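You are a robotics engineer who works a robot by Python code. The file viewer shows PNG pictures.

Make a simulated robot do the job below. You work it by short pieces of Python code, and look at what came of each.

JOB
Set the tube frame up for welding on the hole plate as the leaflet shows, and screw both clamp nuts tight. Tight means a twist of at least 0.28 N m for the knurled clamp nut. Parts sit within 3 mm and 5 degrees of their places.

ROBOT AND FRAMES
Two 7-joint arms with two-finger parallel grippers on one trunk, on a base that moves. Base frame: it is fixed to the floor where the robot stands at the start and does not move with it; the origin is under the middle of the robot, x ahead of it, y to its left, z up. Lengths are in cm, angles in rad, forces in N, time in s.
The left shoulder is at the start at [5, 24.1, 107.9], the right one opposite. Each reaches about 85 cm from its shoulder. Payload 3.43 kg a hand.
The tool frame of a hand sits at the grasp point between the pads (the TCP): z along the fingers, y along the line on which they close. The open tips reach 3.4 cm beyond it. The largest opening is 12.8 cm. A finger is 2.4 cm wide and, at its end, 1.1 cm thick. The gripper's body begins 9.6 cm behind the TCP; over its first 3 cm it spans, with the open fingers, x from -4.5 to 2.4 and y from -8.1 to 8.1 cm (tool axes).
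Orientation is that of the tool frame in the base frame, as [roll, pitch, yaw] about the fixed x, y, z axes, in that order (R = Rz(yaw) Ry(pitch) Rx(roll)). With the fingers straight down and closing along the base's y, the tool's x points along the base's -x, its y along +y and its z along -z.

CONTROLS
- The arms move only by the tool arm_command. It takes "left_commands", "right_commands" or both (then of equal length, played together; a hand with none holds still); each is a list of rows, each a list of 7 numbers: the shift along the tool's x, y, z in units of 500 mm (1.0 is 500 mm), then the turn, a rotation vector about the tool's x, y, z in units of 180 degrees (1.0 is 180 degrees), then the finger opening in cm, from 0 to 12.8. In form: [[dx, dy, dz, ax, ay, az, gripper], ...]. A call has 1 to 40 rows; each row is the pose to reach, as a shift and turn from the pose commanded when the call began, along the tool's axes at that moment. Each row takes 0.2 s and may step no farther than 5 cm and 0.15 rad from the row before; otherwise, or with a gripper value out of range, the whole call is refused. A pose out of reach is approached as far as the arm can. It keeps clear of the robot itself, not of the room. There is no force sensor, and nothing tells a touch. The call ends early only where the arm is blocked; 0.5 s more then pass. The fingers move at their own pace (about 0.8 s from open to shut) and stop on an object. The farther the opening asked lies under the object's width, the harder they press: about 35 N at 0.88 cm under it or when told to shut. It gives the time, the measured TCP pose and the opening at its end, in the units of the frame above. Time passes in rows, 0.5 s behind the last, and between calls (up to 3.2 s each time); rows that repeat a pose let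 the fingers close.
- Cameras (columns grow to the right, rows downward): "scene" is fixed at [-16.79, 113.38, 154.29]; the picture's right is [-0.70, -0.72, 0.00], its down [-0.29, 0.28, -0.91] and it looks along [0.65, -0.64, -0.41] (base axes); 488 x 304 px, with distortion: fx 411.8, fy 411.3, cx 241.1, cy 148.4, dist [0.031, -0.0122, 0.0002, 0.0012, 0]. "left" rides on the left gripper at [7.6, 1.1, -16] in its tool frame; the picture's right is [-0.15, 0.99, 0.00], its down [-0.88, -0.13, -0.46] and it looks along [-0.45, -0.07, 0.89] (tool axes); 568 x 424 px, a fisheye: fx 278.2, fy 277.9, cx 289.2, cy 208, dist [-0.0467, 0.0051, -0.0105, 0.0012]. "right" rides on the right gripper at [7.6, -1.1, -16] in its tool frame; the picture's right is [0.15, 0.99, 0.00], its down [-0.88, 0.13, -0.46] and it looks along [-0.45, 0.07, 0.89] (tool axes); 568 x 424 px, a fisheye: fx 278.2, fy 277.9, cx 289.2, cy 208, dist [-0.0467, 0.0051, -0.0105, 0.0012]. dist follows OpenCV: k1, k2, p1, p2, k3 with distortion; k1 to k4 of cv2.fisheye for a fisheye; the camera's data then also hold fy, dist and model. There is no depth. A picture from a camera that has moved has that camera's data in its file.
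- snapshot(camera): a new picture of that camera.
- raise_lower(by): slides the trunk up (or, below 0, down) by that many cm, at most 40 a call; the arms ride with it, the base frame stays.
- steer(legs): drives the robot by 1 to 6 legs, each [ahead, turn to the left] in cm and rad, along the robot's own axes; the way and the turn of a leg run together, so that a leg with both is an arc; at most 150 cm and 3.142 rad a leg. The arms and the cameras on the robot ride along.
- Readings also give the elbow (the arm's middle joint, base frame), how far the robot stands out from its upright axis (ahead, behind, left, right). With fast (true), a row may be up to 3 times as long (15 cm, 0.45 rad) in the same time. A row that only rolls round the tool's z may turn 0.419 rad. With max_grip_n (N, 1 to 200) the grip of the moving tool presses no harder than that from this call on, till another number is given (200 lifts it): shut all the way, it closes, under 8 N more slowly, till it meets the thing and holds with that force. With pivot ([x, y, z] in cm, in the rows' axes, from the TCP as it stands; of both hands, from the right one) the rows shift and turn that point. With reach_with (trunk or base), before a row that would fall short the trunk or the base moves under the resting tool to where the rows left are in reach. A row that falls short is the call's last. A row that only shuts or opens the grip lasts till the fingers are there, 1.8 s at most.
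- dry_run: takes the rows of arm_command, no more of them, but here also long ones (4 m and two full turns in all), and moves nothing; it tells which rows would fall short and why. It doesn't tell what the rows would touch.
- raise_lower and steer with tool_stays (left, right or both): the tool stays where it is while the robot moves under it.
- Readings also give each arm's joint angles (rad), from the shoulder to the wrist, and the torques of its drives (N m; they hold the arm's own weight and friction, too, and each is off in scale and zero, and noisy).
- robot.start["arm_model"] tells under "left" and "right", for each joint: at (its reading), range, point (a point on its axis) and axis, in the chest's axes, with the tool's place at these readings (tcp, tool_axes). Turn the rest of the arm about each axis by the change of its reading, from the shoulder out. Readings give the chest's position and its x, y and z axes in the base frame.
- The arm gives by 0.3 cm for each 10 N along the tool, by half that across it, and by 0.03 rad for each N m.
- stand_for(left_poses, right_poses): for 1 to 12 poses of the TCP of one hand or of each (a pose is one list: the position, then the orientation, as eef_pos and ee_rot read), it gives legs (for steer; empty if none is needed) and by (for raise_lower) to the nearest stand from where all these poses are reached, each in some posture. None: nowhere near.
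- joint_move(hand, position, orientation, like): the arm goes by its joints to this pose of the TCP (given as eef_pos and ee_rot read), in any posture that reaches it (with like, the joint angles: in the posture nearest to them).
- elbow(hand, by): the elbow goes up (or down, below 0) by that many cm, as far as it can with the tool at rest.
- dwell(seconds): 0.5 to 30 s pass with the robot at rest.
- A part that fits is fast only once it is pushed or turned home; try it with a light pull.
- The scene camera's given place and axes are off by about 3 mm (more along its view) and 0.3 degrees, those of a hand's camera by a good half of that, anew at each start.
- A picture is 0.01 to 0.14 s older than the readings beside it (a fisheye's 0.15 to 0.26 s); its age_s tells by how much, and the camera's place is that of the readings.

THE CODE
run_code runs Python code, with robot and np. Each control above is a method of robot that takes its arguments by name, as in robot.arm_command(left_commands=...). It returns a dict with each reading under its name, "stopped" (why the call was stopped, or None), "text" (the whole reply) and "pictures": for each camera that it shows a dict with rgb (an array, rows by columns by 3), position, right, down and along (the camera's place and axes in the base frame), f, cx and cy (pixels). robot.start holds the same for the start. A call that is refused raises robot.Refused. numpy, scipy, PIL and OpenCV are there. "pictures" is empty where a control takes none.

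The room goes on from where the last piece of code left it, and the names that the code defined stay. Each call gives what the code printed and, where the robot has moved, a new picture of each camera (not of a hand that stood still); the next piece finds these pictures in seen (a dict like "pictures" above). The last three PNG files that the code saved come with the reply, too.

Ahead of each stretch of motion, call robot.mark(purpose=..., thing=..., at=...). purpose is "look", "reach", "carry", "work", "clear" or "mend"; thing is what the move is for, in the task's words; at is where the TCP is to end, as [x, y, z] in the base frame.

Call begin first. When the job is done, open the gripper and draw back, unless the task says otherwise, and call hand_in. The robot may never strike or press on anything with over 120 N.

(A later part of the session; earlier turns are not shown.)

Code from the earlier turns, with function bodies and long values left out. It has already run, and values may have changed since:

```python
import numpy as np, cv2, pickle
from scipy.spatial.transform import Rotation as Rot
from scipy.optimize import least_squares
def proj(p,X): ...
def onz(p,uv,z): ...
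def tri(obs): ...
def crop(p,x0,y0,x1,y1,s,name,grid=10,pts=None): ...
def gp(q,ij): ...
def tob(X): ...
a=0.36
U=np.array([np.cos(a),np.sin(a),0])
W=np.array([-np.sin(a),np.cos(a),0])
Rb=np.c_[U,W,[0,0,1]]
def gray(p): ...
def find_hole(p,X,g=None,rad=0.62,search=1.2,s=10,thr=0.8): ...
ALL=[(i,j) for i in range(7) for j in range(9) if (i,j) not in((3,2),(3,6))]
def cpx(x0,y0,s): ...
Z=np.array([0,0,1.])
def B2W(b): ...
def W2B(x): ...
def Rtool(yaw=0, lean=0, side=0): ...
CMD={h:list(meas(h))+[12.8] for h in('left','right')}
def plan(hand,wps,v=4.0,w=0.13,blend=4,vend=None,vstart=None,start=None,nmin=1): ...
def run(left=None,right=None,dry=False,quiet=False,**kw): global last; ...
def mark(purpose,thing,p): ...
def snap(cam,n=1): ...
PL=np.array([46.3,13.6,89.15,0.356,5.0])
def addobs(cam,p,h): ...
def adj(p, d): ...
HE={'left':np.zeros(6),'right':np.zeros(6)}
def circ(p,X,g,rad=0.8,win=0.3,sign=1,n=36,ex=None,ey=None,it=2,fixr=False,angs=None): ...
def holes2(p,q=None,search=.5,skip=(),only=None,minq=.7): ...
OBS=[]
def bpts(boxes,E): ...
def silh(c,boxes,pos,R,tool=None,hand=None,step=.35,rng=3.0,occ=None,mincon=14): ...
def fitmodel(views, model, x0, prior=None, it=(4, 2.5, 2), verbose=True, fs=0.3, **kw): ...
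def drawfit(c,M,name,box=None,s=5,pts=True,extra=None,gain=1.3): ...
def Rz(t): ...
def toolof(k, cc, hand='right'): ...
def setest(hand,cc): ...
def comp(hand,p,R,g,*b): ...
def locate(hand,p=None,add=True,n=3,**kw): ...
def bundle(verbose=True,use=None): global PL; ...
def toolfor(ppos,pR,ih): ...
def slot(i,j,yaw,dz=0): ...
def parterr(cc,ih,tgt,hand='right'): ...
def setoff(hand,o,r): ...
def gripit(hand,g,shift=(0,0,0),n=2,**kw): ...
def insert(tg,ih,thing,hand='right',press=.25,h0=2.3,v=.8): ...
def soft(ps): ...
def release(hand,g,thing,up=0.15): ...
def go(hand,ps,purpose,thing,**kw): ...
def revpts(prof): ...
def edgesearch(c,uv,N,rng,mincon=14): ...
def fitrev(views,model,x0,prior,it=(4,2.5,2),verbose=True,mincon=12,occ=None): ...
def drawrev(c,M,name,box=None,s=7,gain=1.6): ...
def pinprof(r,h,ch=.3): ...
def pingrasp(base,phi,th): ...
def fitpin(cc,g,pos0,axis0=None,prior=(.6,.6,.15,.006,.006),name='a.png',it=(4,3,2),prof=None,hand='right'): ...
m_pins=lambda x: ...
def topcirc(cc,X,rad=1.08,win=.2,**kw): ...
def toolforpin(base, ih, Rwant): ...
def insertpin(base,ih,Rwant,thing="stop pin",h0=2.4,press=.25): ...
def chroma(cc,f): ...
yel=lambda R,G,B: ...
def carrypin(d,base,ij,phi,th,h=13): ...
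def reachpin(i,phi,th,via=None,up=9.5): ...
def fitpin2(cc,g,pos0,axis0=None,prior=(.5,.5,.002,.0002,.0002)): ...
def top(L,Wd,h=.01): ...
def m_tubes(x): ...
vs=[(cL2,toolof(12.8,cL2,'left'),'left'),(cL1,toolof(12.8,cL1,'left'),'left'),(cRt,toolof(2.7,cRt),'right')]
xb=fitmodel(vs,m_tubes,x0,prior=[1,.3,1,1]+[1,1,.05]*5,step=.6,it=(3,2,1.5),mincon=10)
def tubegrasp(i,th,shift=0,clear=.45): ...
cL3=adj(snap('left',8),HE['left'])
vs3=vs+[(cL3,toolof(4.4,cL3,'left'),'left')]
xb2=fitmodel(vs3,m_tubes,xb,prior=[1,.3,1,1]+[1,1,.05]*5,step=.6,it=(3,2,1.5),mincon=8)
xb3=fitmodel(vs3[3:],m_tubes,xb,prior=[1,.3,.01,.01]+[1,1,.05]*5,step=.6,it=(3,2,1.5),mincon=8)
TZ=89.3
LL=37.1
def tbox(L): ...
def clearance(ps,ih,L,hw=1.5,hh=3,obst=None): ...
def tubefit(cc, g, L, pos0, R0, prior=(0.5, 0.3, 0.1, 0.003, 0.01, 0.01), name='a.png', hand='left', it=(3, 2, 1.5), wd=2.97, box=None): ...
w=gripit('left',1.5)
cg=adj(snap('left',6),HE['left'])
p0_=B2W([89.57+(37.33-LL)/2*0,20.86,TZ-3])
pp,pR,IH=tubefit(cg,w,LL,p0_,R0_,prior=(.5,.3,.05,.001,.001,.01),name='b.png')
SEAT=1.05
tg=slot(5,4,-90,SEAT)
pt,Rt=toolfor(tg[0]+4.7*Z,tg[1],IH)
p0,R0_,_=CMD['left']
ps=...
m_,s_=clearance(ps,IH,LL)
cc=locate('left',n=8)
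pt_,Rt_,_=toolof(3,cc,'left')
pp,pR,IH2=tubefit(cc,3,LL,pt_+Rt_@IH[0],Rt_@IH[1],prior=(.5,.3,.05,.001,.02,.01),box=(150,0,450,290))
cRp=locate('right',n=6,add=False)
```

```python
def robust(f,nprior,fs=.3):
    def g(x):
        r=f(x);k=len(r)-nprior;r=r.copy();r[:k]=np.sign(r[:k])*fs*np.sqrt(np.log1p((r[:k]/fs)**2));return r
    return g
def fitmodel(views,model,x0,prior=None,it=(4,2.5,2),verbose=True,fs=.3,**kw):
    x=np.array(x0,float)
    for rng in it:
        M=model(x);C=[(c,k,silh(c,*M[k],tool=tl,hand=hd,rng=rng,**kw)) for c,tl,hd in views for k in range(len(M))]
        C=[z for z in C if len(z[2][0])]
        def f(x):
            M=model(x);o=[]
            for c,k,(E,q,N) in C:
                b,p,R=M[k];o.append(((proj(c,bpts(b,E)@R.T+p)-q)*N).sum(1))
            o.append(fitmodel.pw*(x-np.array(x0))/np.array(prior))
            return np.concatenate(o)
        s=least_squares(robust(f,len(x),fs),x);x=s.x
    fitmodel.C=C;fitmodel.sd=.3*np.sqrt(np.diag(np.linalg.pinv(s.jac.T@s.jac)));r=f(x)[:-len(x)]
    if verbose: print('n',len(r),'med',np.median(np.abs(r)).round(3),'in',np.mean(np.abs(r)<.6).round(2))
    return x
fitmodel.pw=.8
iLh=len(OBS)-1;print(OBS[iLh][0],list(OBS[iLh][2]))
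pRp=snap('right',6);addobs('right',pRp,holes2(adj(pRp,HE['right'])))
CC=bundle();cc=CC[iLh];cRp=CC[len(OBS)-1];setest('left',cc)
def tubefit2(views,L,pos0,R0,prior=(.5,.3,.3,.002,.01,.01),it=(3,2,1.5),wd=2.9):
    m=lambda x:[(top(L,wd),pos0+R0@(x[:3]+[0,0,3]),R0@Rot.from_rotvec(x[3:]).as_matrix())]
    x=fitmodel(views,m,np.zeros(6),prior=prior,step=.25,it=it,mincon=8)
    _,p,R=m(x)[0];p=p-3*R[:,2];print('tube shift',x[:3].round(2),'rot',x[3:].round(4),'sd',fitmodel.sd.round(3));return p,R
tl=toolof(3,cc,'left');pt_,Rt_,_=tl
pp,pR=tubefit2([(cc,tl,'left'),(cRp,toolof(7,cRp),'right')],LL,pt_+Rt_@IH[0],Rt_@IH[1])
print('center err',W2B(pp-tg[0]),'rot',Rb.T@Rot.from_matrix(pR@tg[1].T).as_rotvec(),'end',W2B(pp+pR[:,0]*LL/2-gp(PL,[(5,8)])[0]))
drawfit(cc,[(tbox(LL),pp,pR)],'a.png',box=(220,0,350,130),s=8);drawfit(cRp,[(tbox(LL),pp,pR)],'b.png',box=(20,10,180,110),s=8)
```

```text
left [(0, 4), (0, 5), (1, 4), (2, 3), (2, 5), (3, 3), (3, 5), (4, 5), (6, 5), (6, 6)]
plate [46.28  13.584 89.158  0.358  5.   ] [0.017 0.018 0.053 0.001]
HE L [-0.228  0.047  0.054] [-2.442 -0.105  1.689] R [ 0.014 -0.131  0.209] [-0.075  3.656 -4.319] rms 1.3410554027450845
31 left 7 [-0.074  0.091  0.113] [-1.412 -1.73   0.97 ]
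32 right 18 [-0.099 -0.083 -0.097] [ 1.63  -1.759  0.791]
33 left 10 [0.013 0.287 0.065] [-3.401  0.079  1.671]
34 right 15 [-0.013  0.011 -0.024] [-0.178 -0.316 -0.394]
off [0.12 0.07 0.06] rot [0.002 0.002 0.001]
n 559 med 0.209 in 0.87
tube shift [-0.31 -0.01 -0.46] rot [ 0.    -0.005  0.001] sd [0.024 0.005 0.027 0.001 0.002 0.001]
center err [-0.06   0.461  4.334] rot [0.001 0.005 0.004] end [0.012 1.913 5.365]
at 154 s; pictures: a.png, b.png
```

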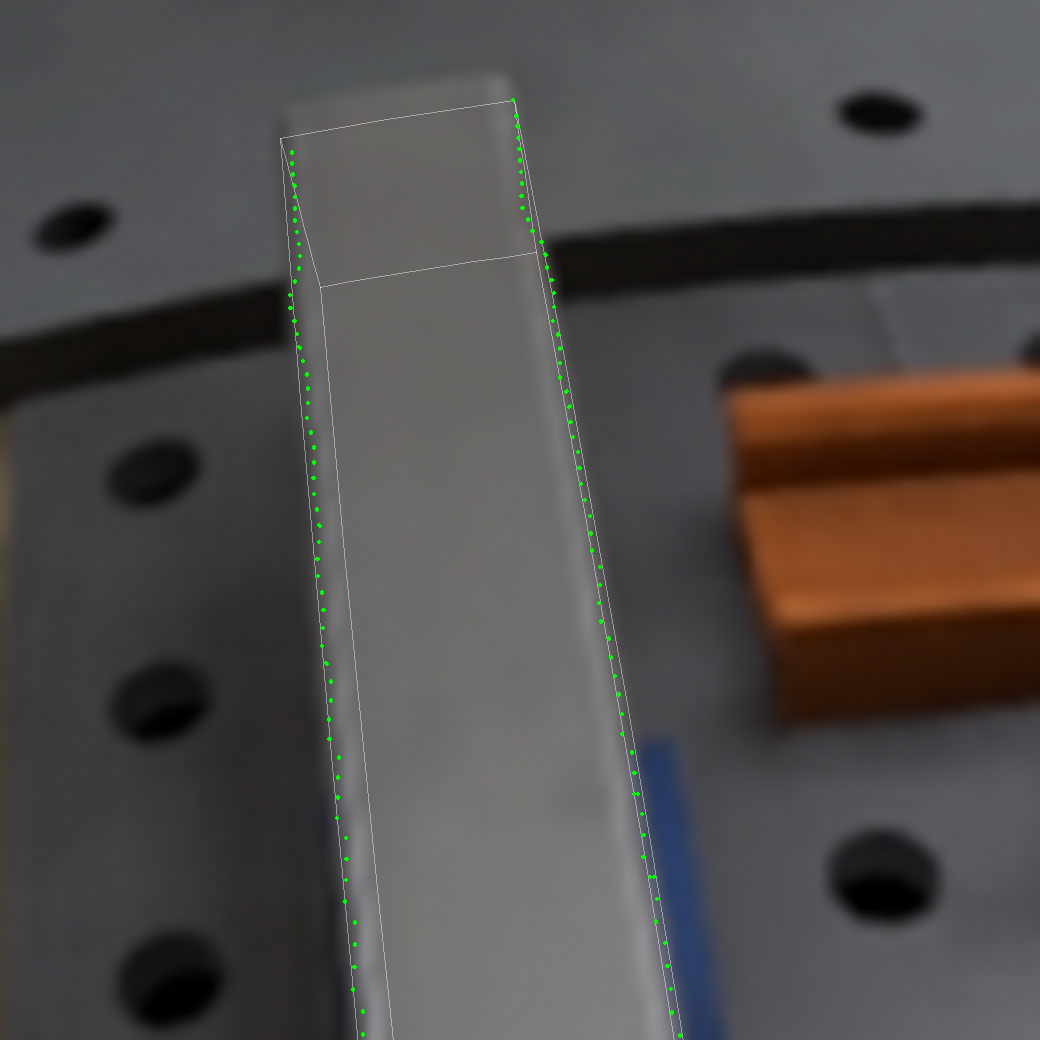

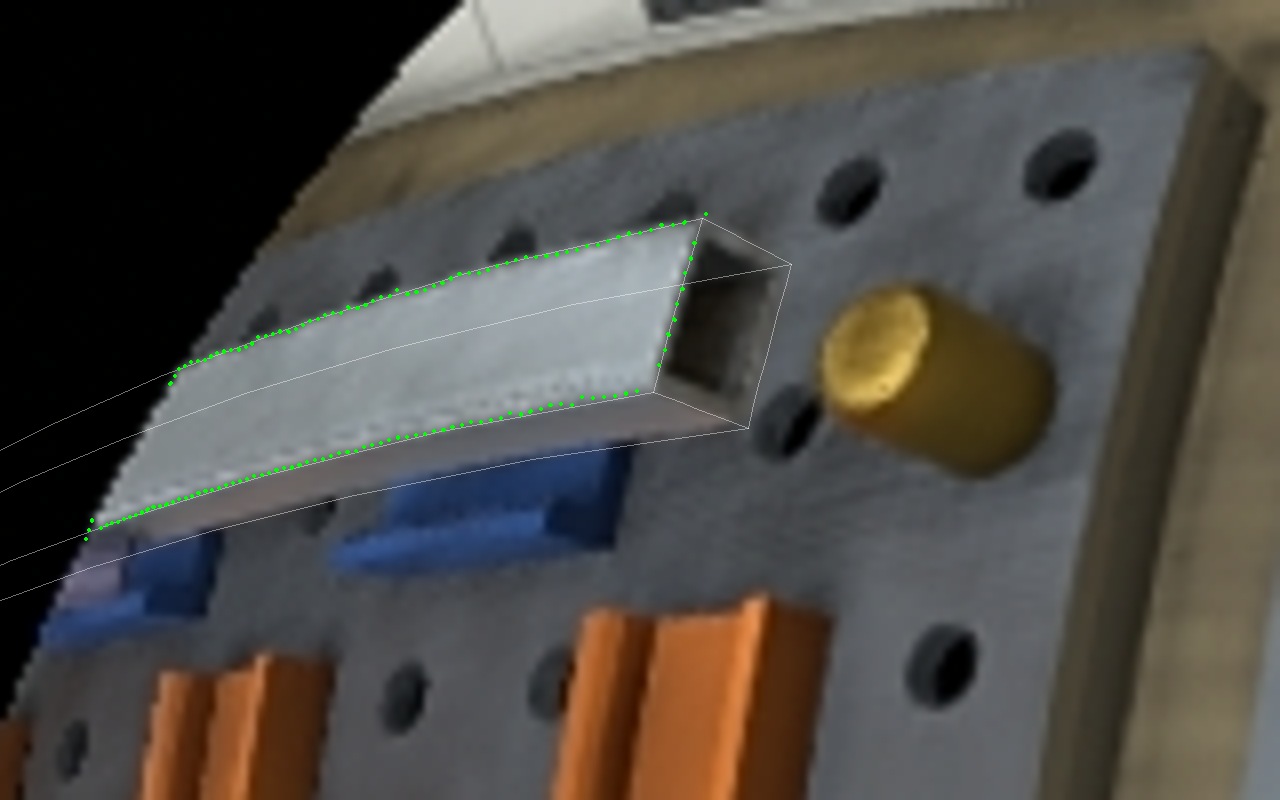

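```python
def holes3(p,search=.5,thr=.8):
    g=gray(p);out={}
    for ij in ALL:
        X=gp(PL,[ij])[0];uv=proj(p,X+np.array([[0,0,0],[1.1,0,0],[-1.1,0,0],[0,1.1,0],[0,-1.1,0]]))
        if uv[:,0].min()<2 or uv[:,0].max()>p['rgb'].shape[1]-3 or uv[:,1].min()<2 or uv[:,1].max()>p['rgb'].shape[0]-3 or np.hypot(uv[0,0]-p['cx'],uv[0,1]-p['cy'])>270: continue
        f=find_hole(p,X,g,rad=.77,search=search,thr=thr)
        if not f: continue
        c=circ(p,onz(p,f[0],PL[2])[0],g)
        if c and abs(c[1]-.78)<.1 and c[3]>.55: out[ij]=proj(p,c[0])[0]
    return out
def pnp(hand,p,h,sp=.12,sr=.002):
    c0=adj(p,HE[hand])
    f=lambda d:np.r_[(proj(adj(c0,d),gp(PL,list(h)))-np.array(list(h.values()))).ravel()/.15,d/np.array([sp]*3+[sr]*3)]
    s=least_squares(robust(f,6,2),np.zeros(6),x_scale=[1]*3+[.02]*3)
    print('holes',len(h),'rms',(f(s.x)[:-6].std()*.15).round(2),'d',s.x[:3].round(2),(s.x[3:]*1e3).round(1));return adj(c0,s.x)
pLh=OBS[iLh][1];h=holes3(cc,thr=.7)
for sp,sr in((.08,.0012),(.15,.003),(1,.03)):
    c_=pnp('left',pLh,h,sp,sr);cr_=pnp('right',pRp,holes3(cRp,thr=.7),sp,sr)
    X,e=tri([(c_,cpx(220,0,8)(400,89)),(cr_,cpx(20,10,8)(678,305))]);tl=toolof(3,c_,'left')
    print(W2B(X-gp(PL,[(5,8)])[0]),e,'by grip',W2B(tl[0]+tl[1]@(IH[0]+IH[1]@[LL/2,0,3])-gp(PL,[(5,8)])[0]))
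crop(pLh,200,0,540,260,4,'a.png',20,pts=h.values())
```

```text
holes 20 rms 0.06 d [0.1  0.36 0.21] [-0.3 -0.3  1.4]
holes 18 rms 0.07 d [ 0.03  0.02 -0.02] [ 0.3 -0.8 -1. ]
[-0.121  1.663  8.609] [array([-0.2, -0. ]), array([-0. ,  0.2])] by grip [-0.055  1.597  8.643]
holes 20 rms 0.04 d [0.11 0.4  0.22] [ 0.9 -0.6  1.2]
holes 18 rms 0.07 d [0.06 0.03 0.02] [ 0.8 -1.8 -1.3]
[-0.123  1.656  8.604] [array([-0.2, -0. ]), array([-0. ,  0.2])] by grip [-0.056  1.61   8.654]
holes 20 rms 0.04 d [0.11 0.42 0.23] [ 1.6 -0.7  1. ]
holes 18 rms 0.06 d [0.09 0.05 0.06] [ 1.5 -2.7 -1.3]
[-0.125  1.65   8.6  ] [array([-0.2, -0. ]), array([-0. ,  0.1])] by grip [-0.056  1.618  8.661]
at 154 s; pictures: a.png
```

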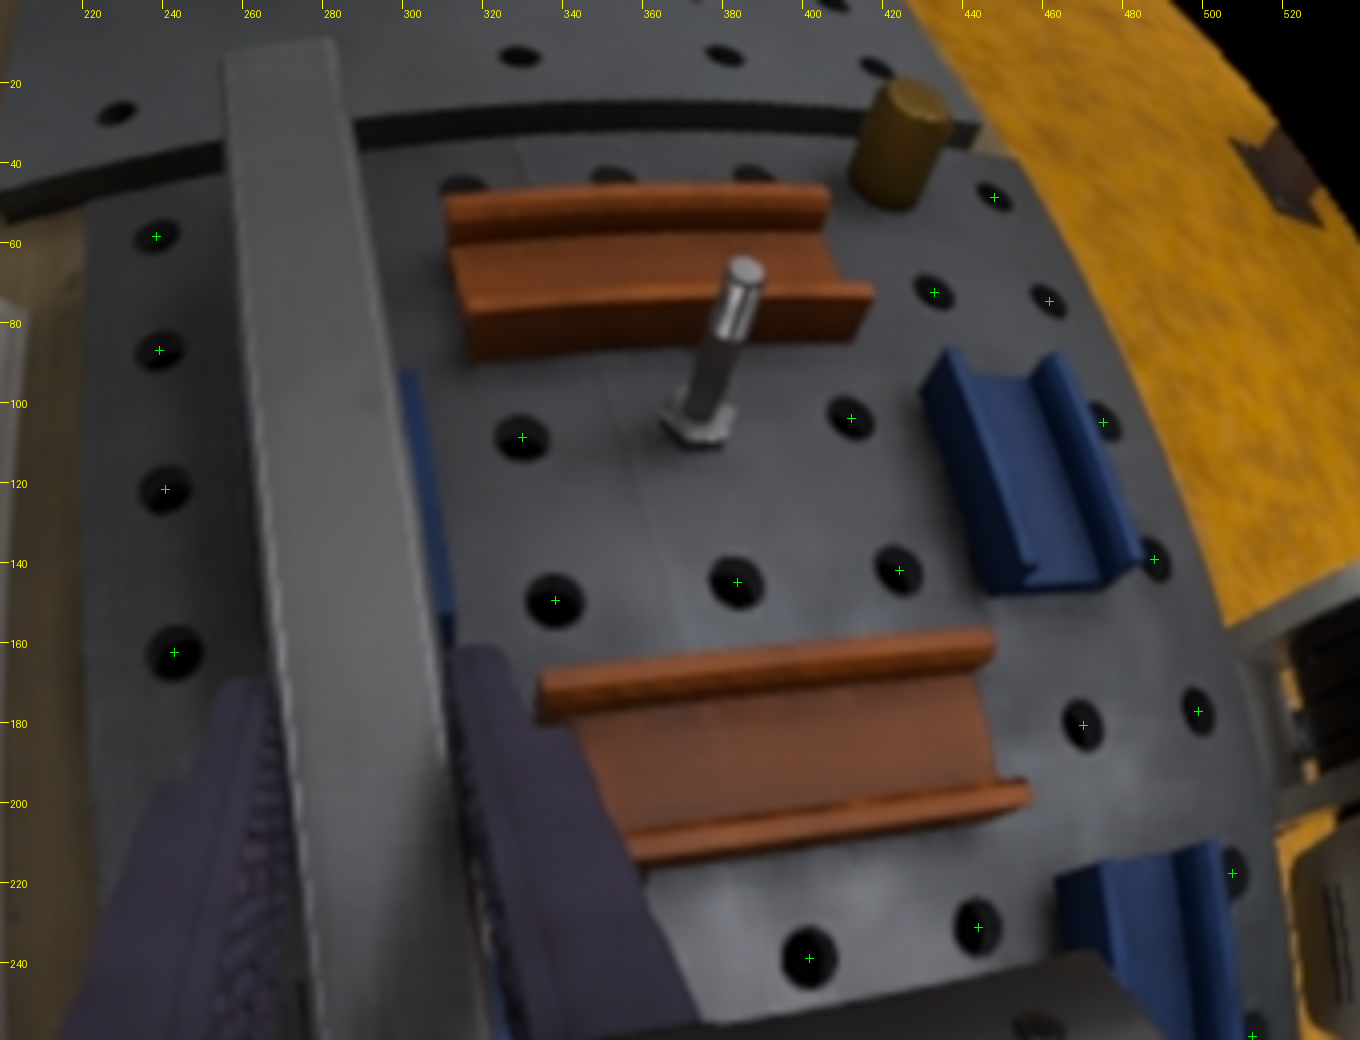

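```python
cc=pnp('left',pLh,h,.15,.003);setest('left',cc)
IH=(IH[0]+IH[1]@np.array([-.03,-.02,-.03]),IH[1]@Rz(-.002));parterr(cc,IH,tg,'left')
insert(tg,IH,"long tube",hand='left',h0=4.1,press=.2)
def locate2(hand,n=6,sp=.15,sr=.003):
    p=snap(hand,n);h=holes3(adj(p,HE[hand]),search=.7,thr=.7);cc=pnp(hand,p,h,sp,sr) if len(h)>=3 else adj(p,HE[hand]);setest(hand,cc);return cc
cc=locate2('left');parterr(cc,IH,tg,'left');cRp=locate2('right')
fitmodel.C=[];drawfit(cc,[(tbox(LL),*tg)],'a.png',box=(150,0,450,290),gain=1.8);drawfit(cRp,[(tbox(LL),*tg)],'b.png',box=(20,10,180,110),s=8)
```

```text
holes 20 rms 0.04 d [0.11 0.4  0.22] [ 0.9 -0.6  1.2]
off [ 0.05  0.09 -0.1 ] rot [-0.002  0.002  0.001]
part err [-0.14  0.19  4.6 ] rot [0.002 0.005 0.001]
left B [ 73.04 -22.24  94.22] err [ 0.02 -0.07  0.19] rot err [-0.003  0.004  0.001] grip 2.98 q [1.587, 0.244, -1.827, 1.257, -0.991, 0.81, -0.815] tau [19.45, -0.06, 10.67, -0.99, 1.01, -1.37, 0.06]
right B [ 59.09 -65.92 108.18] err [0.09 0.08 0.18] rot err [-0.005 -0.002  0.005] grip 6.97 q [1.986, 1.604, -1.604, 1.775, -1.55, 1.719, 0.168] tau [6.26, -5.12, 6.48, 0.0, -0.03, -0.27, 0.05]
t 156.0 stopped None chest [23.72, -5.78, 119.56]
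holes 17 rms 0.05 d [0.09 0.2  0.22] [ 1.5 -1.1 -0.4]
off [ 0.01 -0.02 -0.09] rot [-0.006  0.003  0.001]
part err [-0.05 -0.12 -0.19] rot [-0.003  0.001  0.   ]
holes 20 rms 0.07 d [0.04 0.06 0.07] [ 0.9 -0.8 -1. ]
off [0.39 0.02 0.03] rot [-0.003 -0.006  0.005]
at 156 s; pictures: scene, left, a.png, b.png
```

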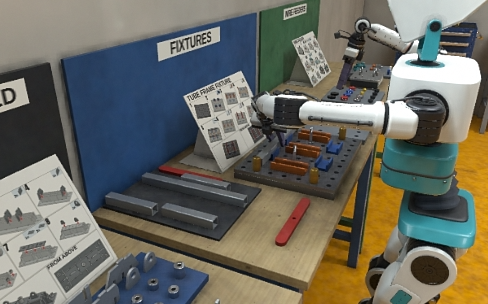

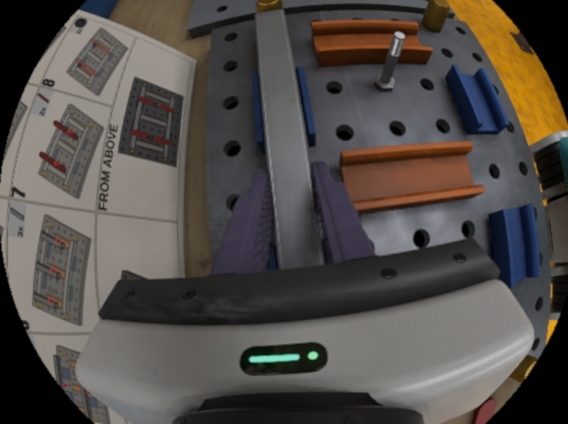

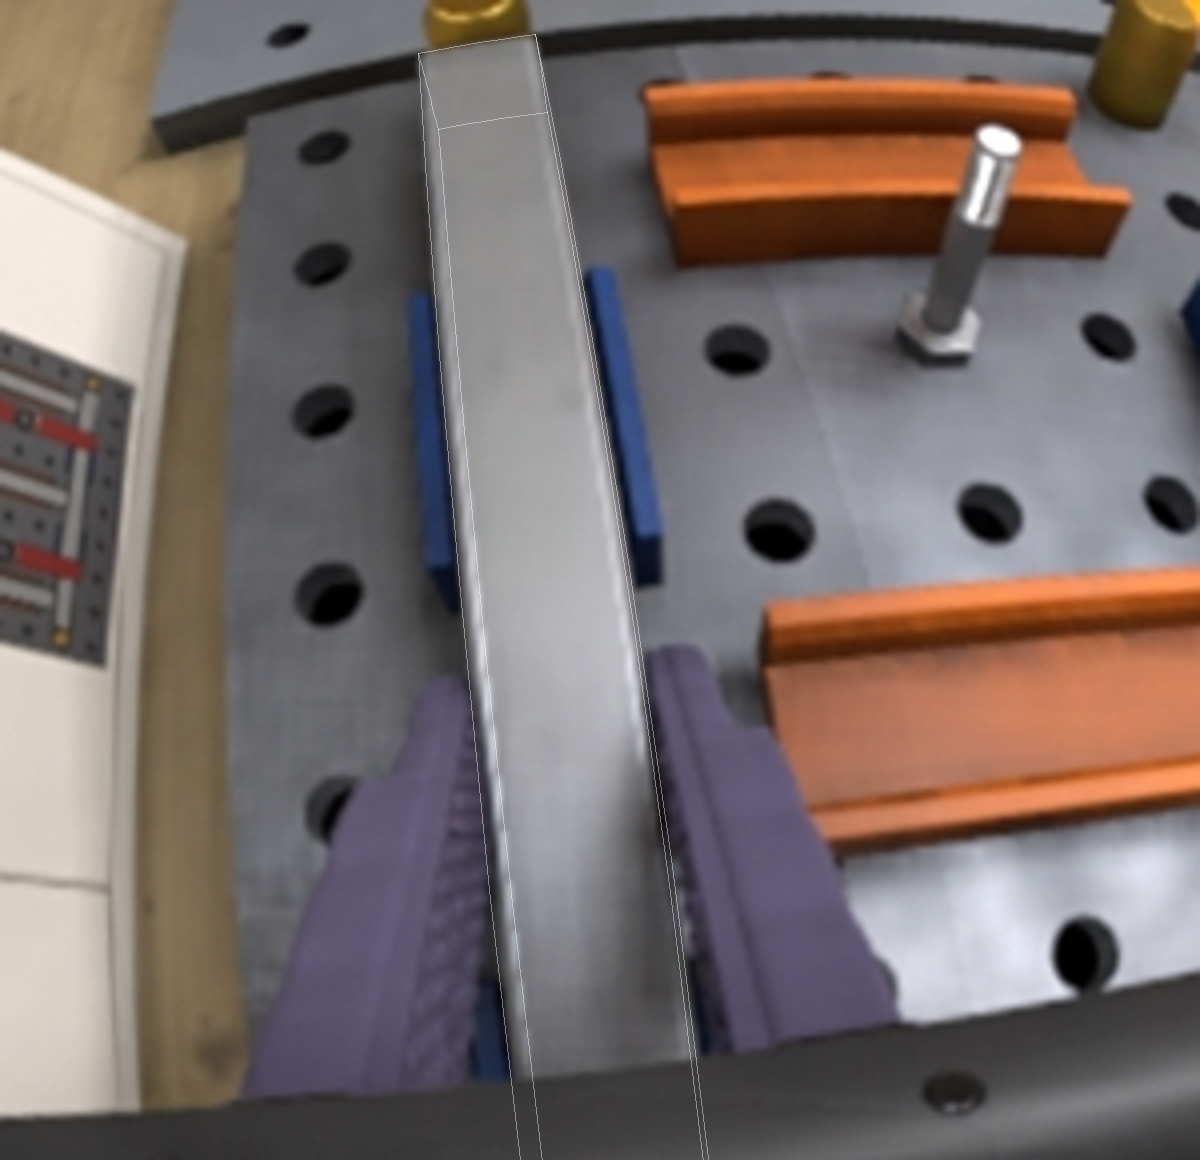

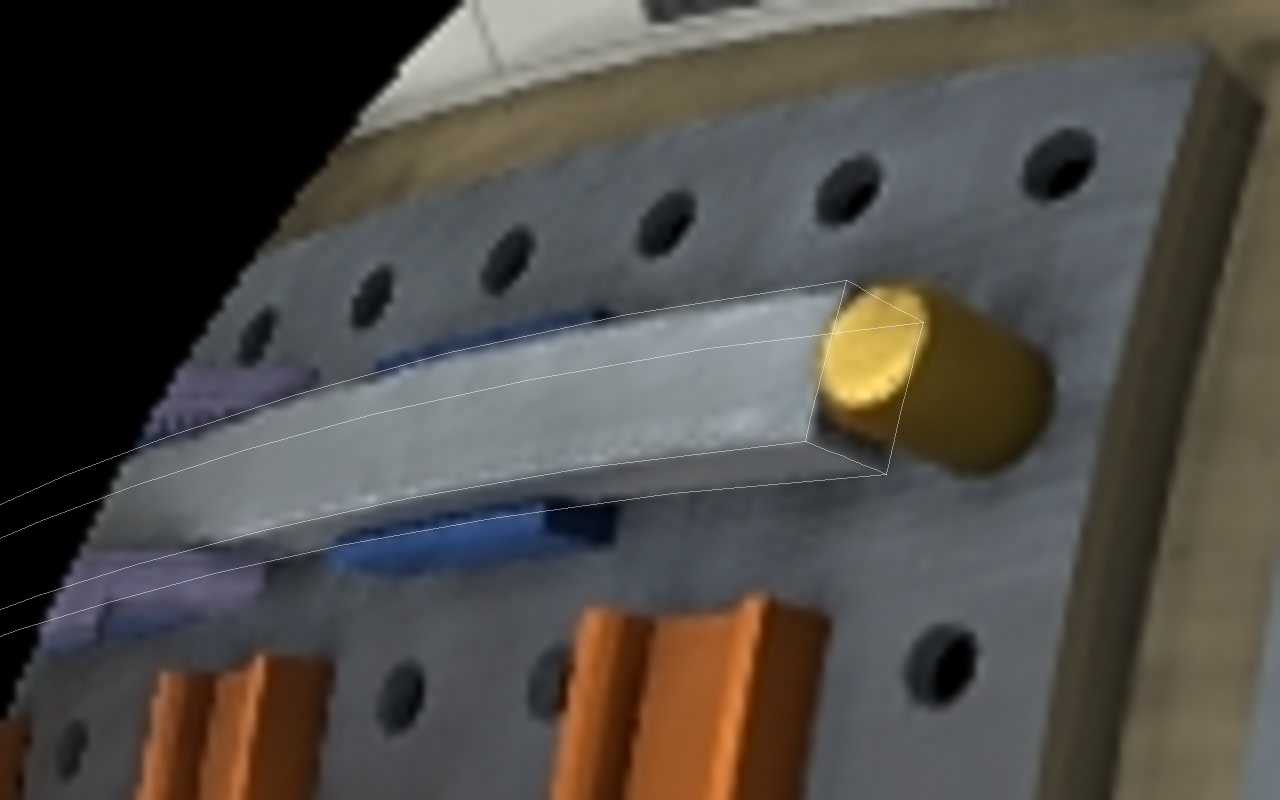

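```python
p0,R0_,g0=CMD['left'];mark("carry","long tube",p0-.45*Z)
run(left=[(p0-.3*Z+.08*U+.04*W,R0_,g0),(p0-.45*Z+.12*U+.05*W,R0_,g0),(p0-.45*Z+.12*U+.05*W,R0_,g0)])
cc=locate2('left');parterr(cc,IH,tg,'left')
```

```text
left B [ 73.05 -22.23  94.18] err [-0.08 -0.11  0.6 ] rot err [-0.004  0.     0.   ] grip 2.98 q [1.583, 0.243, -1.827, 1.253, -0.993, 0.81, -0.819] tau [16.27, 1.8, 6.76, -1.15, 0.09, -0.73, 0.01]
right B [ 59.06 -66.02 108.13] err [ 0.06 -0.02  0.13] rot err [-0.005 -0.002  0.005] grip 6.97 q [1.986, 1.604, -1.606, 1.777, -1.55, 1.717, 0.168] tau [5.47, -4.37, 6.45, 0.14, -0.05, -0.28, 0.06]
t 156.6 stopped None chest [23.62, -6.0, 119.54]
holes 17 rms 0.05 d [0.1  0.28 0.14] [ 1.3 -2.1 -2. ]
off [-0.06 -0.01  0.37] rot [-0.005  0.001  0.001]
part err [ 0.01 -0.06 -0.18] rot [-0.003 -0.002  0.   ]
at 157 s; pictures: scene
```

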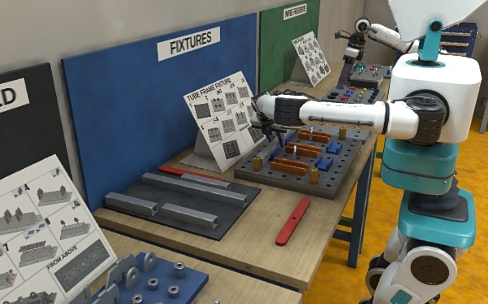

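```python
SEAT=.88;tg1=tg
release('left',4.3,"long tube",up=.35)
xb=xb3.copy();MATZ=86.3
setoff('left',[.16,-.07,-.04],[-.004,-.002,-.002])
pg,Rg=tubegrasp(0,38);pg=pg+.25*W;p0,R0_,_=CMD['left']
ps=soft(plan('left',[(p0+7.5*Z+2*W,R0_,4.3,3),(B2W([74,2,104]),Rtool(135,-38),4.3,10),comp('left',pg+7.5*Z-1*U,Rg,4.3,3.5),comp('left',pg,Rg,4.3)],vend=.7))
go('left',ps,"reach","long tube")
cg=adj(snap('left',6),HE['left']);setest('left',cg)
pp,pR,ih=tubefit(cg,4.3,LL,B2W([xb[4],xb[5],TZ-3]),Rz(a+xb[6]),prior=(.5,.3,.05,.001,.001,.01),box=(150,0,450,290));print(ih[0],W2B(pp))
```

```text
released 4.26
21 rows: every row is in reach
left B [85.86 15.13 90.14] err [ 0.01 -0.14 -0.07] rot err [-0.004 -0.001 -0.002] grip 4.26 q [1.702, 0.747, -2.129, 1.478, -2.084, 0.689, 1.124] tau [14.95, -0.21, 6.36, -0.78, -0.38, -0.16, 0.03]
right B [ 59.07 -66.01 108.14] err [ 0.07 -0.01  0.14] rot err [-0.005 -0.002  0.005] grip 6.97 q [1.984, 1.606, -1.607, 1.777, -1.55, 1.716, 0.168] tau [5.97, -4.78, 6.58, -0.01, -0.04, -0.26, 0.05]
t 162.6 stopped None chest [23.61, -5.94, 119.62]
off [ 0.04 -0.16  0.02] rot [-0.005 -0.001 -0.002]
n 313 med 0.144 in 0.92
tube shift [ 0.14 -0.07 -0.  ] rot [-0.     0.    -0.001] sd [0.026 0.002 0.014 0.    0.    0.   ]
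[-0.972  0.226  4.229] [87.726 14.917 86.296]
at 163 s; pictures: scene, left, a.png
```

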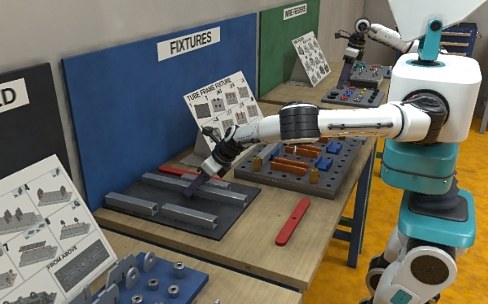

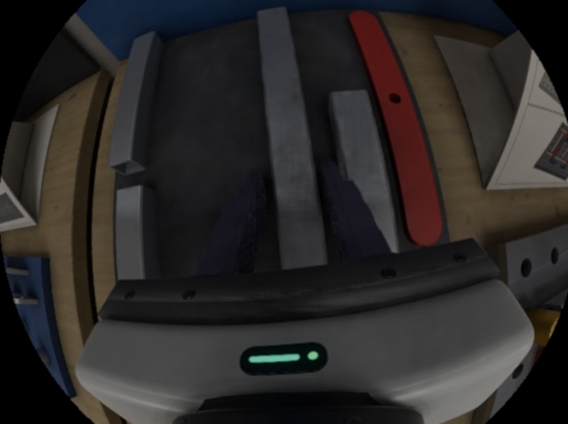

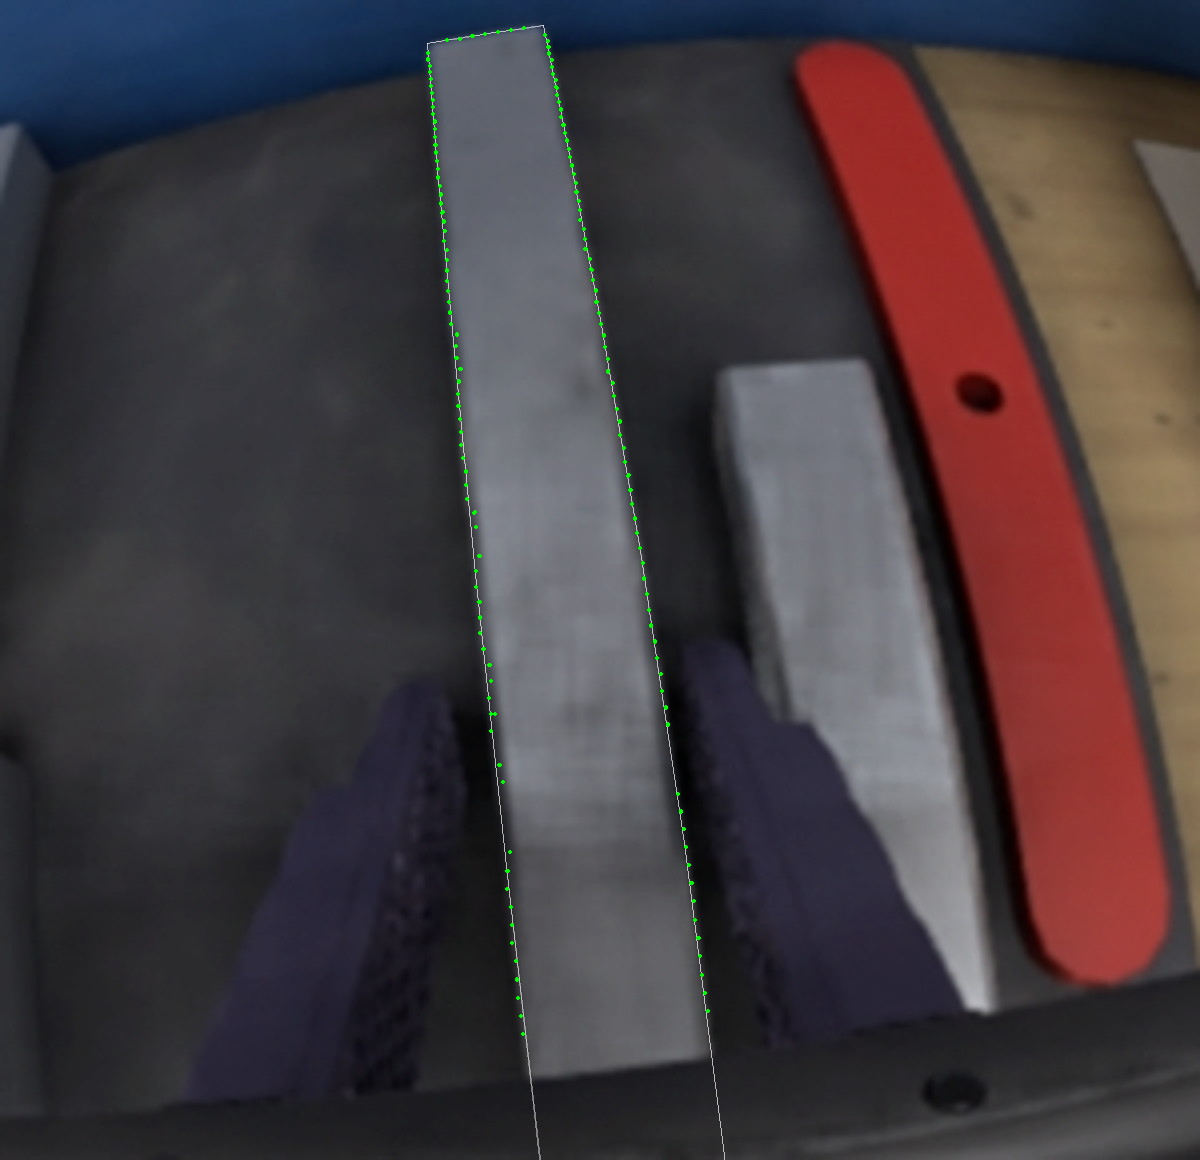

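```python
cL4=cg
mark("reach","long tube",CMD['left'][0])
w=gripit('left',1.5,(.1,.22,.05));assert 2.7<w<3.2
cg=adj(snap('left',6),HE['left'])
pp,pR,IH=tubefit(cg,w,LL,pp,pR,prior=(.5,.3,.05,.001,.001,.01),name=None);print(IH[0],W2B(pp))
tg=slot(1,4,-90,SEAT);pt,Rt=toolfor(tg[0]+4.9*Z,tg[1],IH);print(W2B(pt))
p0,R0_,_=CMD['left'];setoff('left',[.05,.05,-.1],[-.002,.002,0])
ps=soft(plan('left',[(p0+3.5*Z,R0_,1.5,0),(p0+13*Z-9*U,R0_,1.5,6),(B2W([63,6,104.5]),Rtool(140,-38),1.5,9),comp('left',pt+5*Z+5*W,Rt,1.5,4),comp('left',pt,Rt,1.5)],vend=.7,vstart=.6,v=3.2,w=.11))
m_,s_=clearance(ps,IH,LL);assert m_>2.5 and s_>2
go('left',ps,"carry","long tube")
cc=locate2('left');parterr(cc,IH,tg,'left');cRp=locate2('right');pt_,Rt_,_=toolof(3,cc,'left');pp=pt_+Rt_@IH[0];pR=Rt_@IH[1]
fitmodel.C=[];drawfit(cc,[(tbox(LL),pp,pR)],'a.png',box=(220,0,350,130),s=8);drawfit(cRp,[(tbox(LL),pp,pR)],'b.png',box=(0,140,160,240),s=8)
```

```text
grip 2.97
n 247 med 0.138 in 0.93
tube shift [0.03 0.01 0.02] rot [ 0.    -0.    -0.001] sd [0.027 0.004 0.015 0.    0.    0.   ]
[-0.996 -0.027  4.279] [87.756 14.926 86.321]
[ 53.045 -21.755  98.925]
leaflet 3.6 studs 3.1 panel 2.2
26 rows: every row is in reach
left B [ 53.05 -21.83  98.96] err [ 0.06 -0.02 -0.07] rot err [ 0.003 -0.002 -0.005] grip 2.98 q [1.888, 0.4, -1.957, 2.122, -1.524, 0.55, 0.119] tau [14.45, 2.09, 9.81, -1.17, -0.17, -2.0, 0.03]
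right B [ 59.11 -66.03 108.11] err [ 0.11 -0.03  0.11] rot err [-0.005 -0.002  0.005] grip 6.97 q [1.981, 1.607, -1.609, 1.778, -1.552, 1.71, 0.168] tau [6.42, -5.27, 6.84, -0.17, -0.02, -0.28, 0.02]
t 168.8 stopped None chest [23.59, -5.92, 119.86]
holes 11 rms 0.06 d [0.04 0.19 0.16] [-0.7 -2.1 -1.3]
off [ 0.08 -0.02 -0.17] rot [ 0.004 -0.002 -0.004]
part err [ 0.04 -0.05  4.82] rot [ 0.006 -0.004 -0.004]
holes 13 rms 0.1 d [ 0.12 -0.02  0.01] [ 1.   1.  -1.9]
off [0.38 0.04 0.04] rot [-0.003 -0.006  0.005]
at 169 s; pictures: scene, left, a.png, b.png
```

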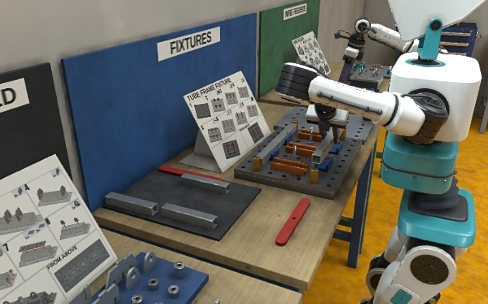

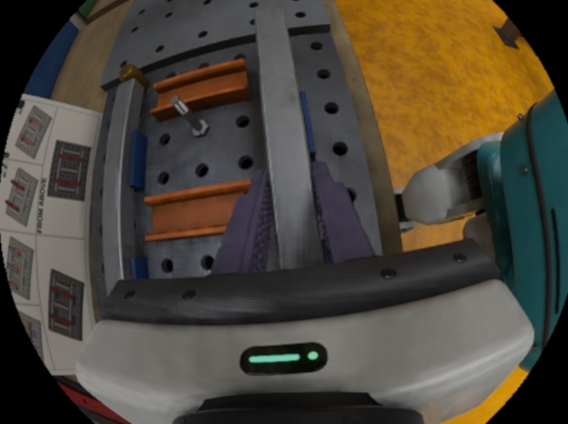

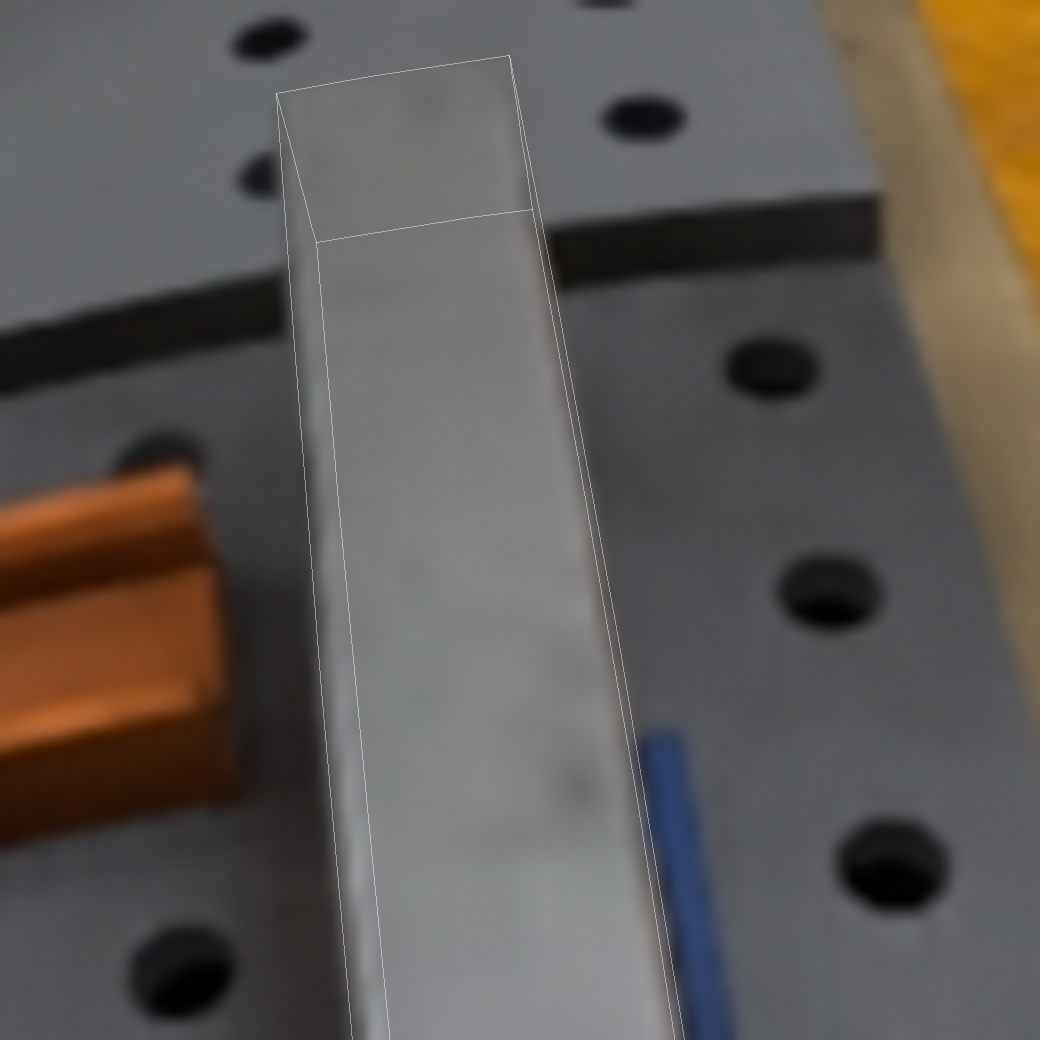

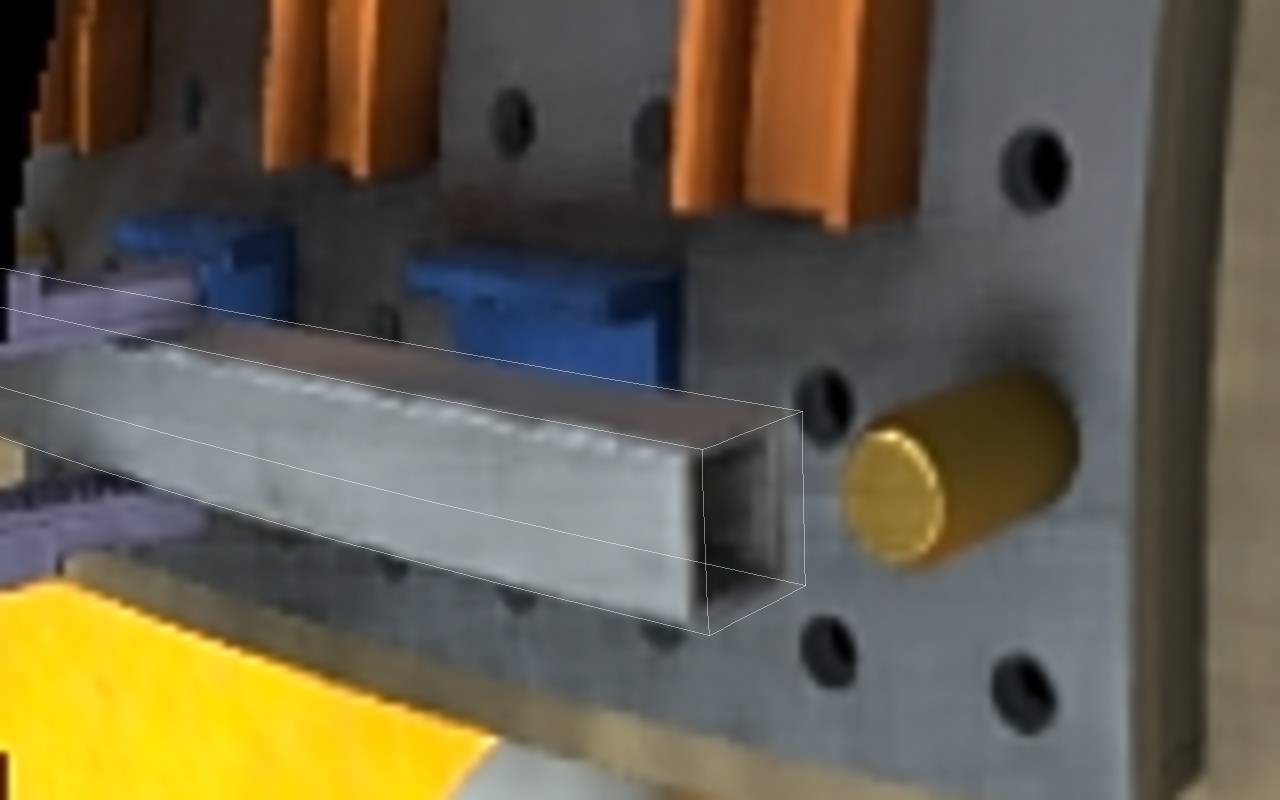

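```python
def edgept(c,X,dirn,along,half=1.0,rng=4):
    # pixel of the edge through X (running along 'along'), searched across it
    ts=np.linspace(-half,half,9);uv=proj(c,X+ts[:,None]*along);T=uv[-1]-uv[0];T/=np.linalg.norm(T);N=np.tile([T[1],-T[0]],(9,1))
    q,ok=edgesearch(c,uv,N,rng,4);o=np.median(((q-uv)*N).sum(1)[ok]);return uv[4]+o*N[0],o,ok.sum()
Xe=pp+pR@[LL/2,0,3]
l_=edgept(cc,Xe,None,pR[:,1],rng=2.5);r_=edgept(cRp,Xe,None,pR[:,1],rng=3);print(l_,r_)
X,e=tri([(cc,l_[0]),(cRp,r_[0])]);print(W2B(X-gp(PL,[(1,8)])[0]),e,W2B(Xe-gp(PL,[(1,8)])[0]))
c_=dict(cc);c_['rgb']=np.clip((cc['rgb'].astype(float)-70)*4,0,255).astype(np.uint8);crop(c_,240,0,300,40,16,'a.png',5,pts=[l_[0]])
```

```text
(array([268.617,   8.732]), np.float64(0.10967460359048029), np.int64(8)) (array([ 85.809, 207.565]), np.float64(1.7806141832091362), np.int64(9))
[-0.041  1.597  8.737] [array([-0.,  0.]), array([0., 0.])] [-0.036  1.384  8.593]
at 169 s; pictures: a.png
```

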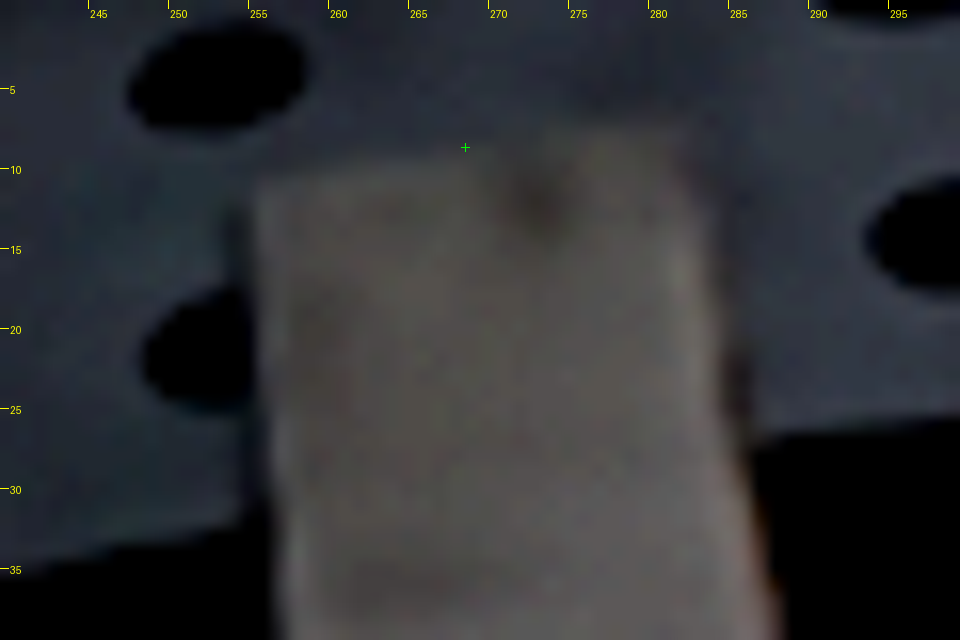

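```python
IH=(IH[0]+IH[1]@np.array([-.19,0,.14]),IH[1]);setest('left',cc)
tgb=(tg[0]-.04*U,tg[1])
insert(tgb,IH,"long tube",hand='left',h0=4.3,press=.4)
cc=locate2('left');parterr(cc,IH,tg,'left');cRp=locate2('right')
fitmodel.C=[];drawfit(cc,[(tbox(LL),*tg),(tbox(LL),*slot(5,4,-90,SEAT))],'a.png',box=(80,0,450,290),gain=1.8);drawfit(cRp,[(tbox(LL),*tg),(tbox(LL),*slot(5,4,-90,SEAT))],'b.png',box=(0,20,180,240),s=6)
```

```text
off [ 0.08 -0.02 -0.17] rot [ 0.004 -0.002 -0.004]
left B [ 53.   -22.08  93.96] err [ 0.08 -0.15  0.31] rot err [ 0.004 -0.004 -0.002] grip 2.98 q [1.794, 0.365, -2.049, 2.098, -1.74, 0.469, 0.232] tau [10.65, -0.18, 5.52, 0.59, 0.16, -0.48, 0.13]
right B [ 59.07 -66.02 108.13] err [ 0.07 -0.02  0.13] rot err [-0.005 -0.002  0.005] grip 6.97 q [1.981, 1.607, -1.609, 1.78, -1.552, 1.71, 0.168] tau [6.35, -5.2, 6.76, -0.13, -0.03, -0.25, 0.07]
t 170.7 stopped None chest [23.55, -5.92, 119.89]
holes 12 rms 0.06 d [0.09 0.21 0.13] [ 1.2 -1.  -0.8]
off [ 0.1  -0.01  0.25] rot [ 0.001 -0.004 -0.002]
part err [-0.01  0.    0.02] rot [-0.003 -0.002  0.002]
holes 16 rms 0.07 d [0.15 0.01 0.04] [ 1.   0.8 -1.3]
off [0.32 0.01 0.04] rot [-0.003 -0.006  0.004]
at 171 s; pictures: scene, left, a.png, b.png
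```

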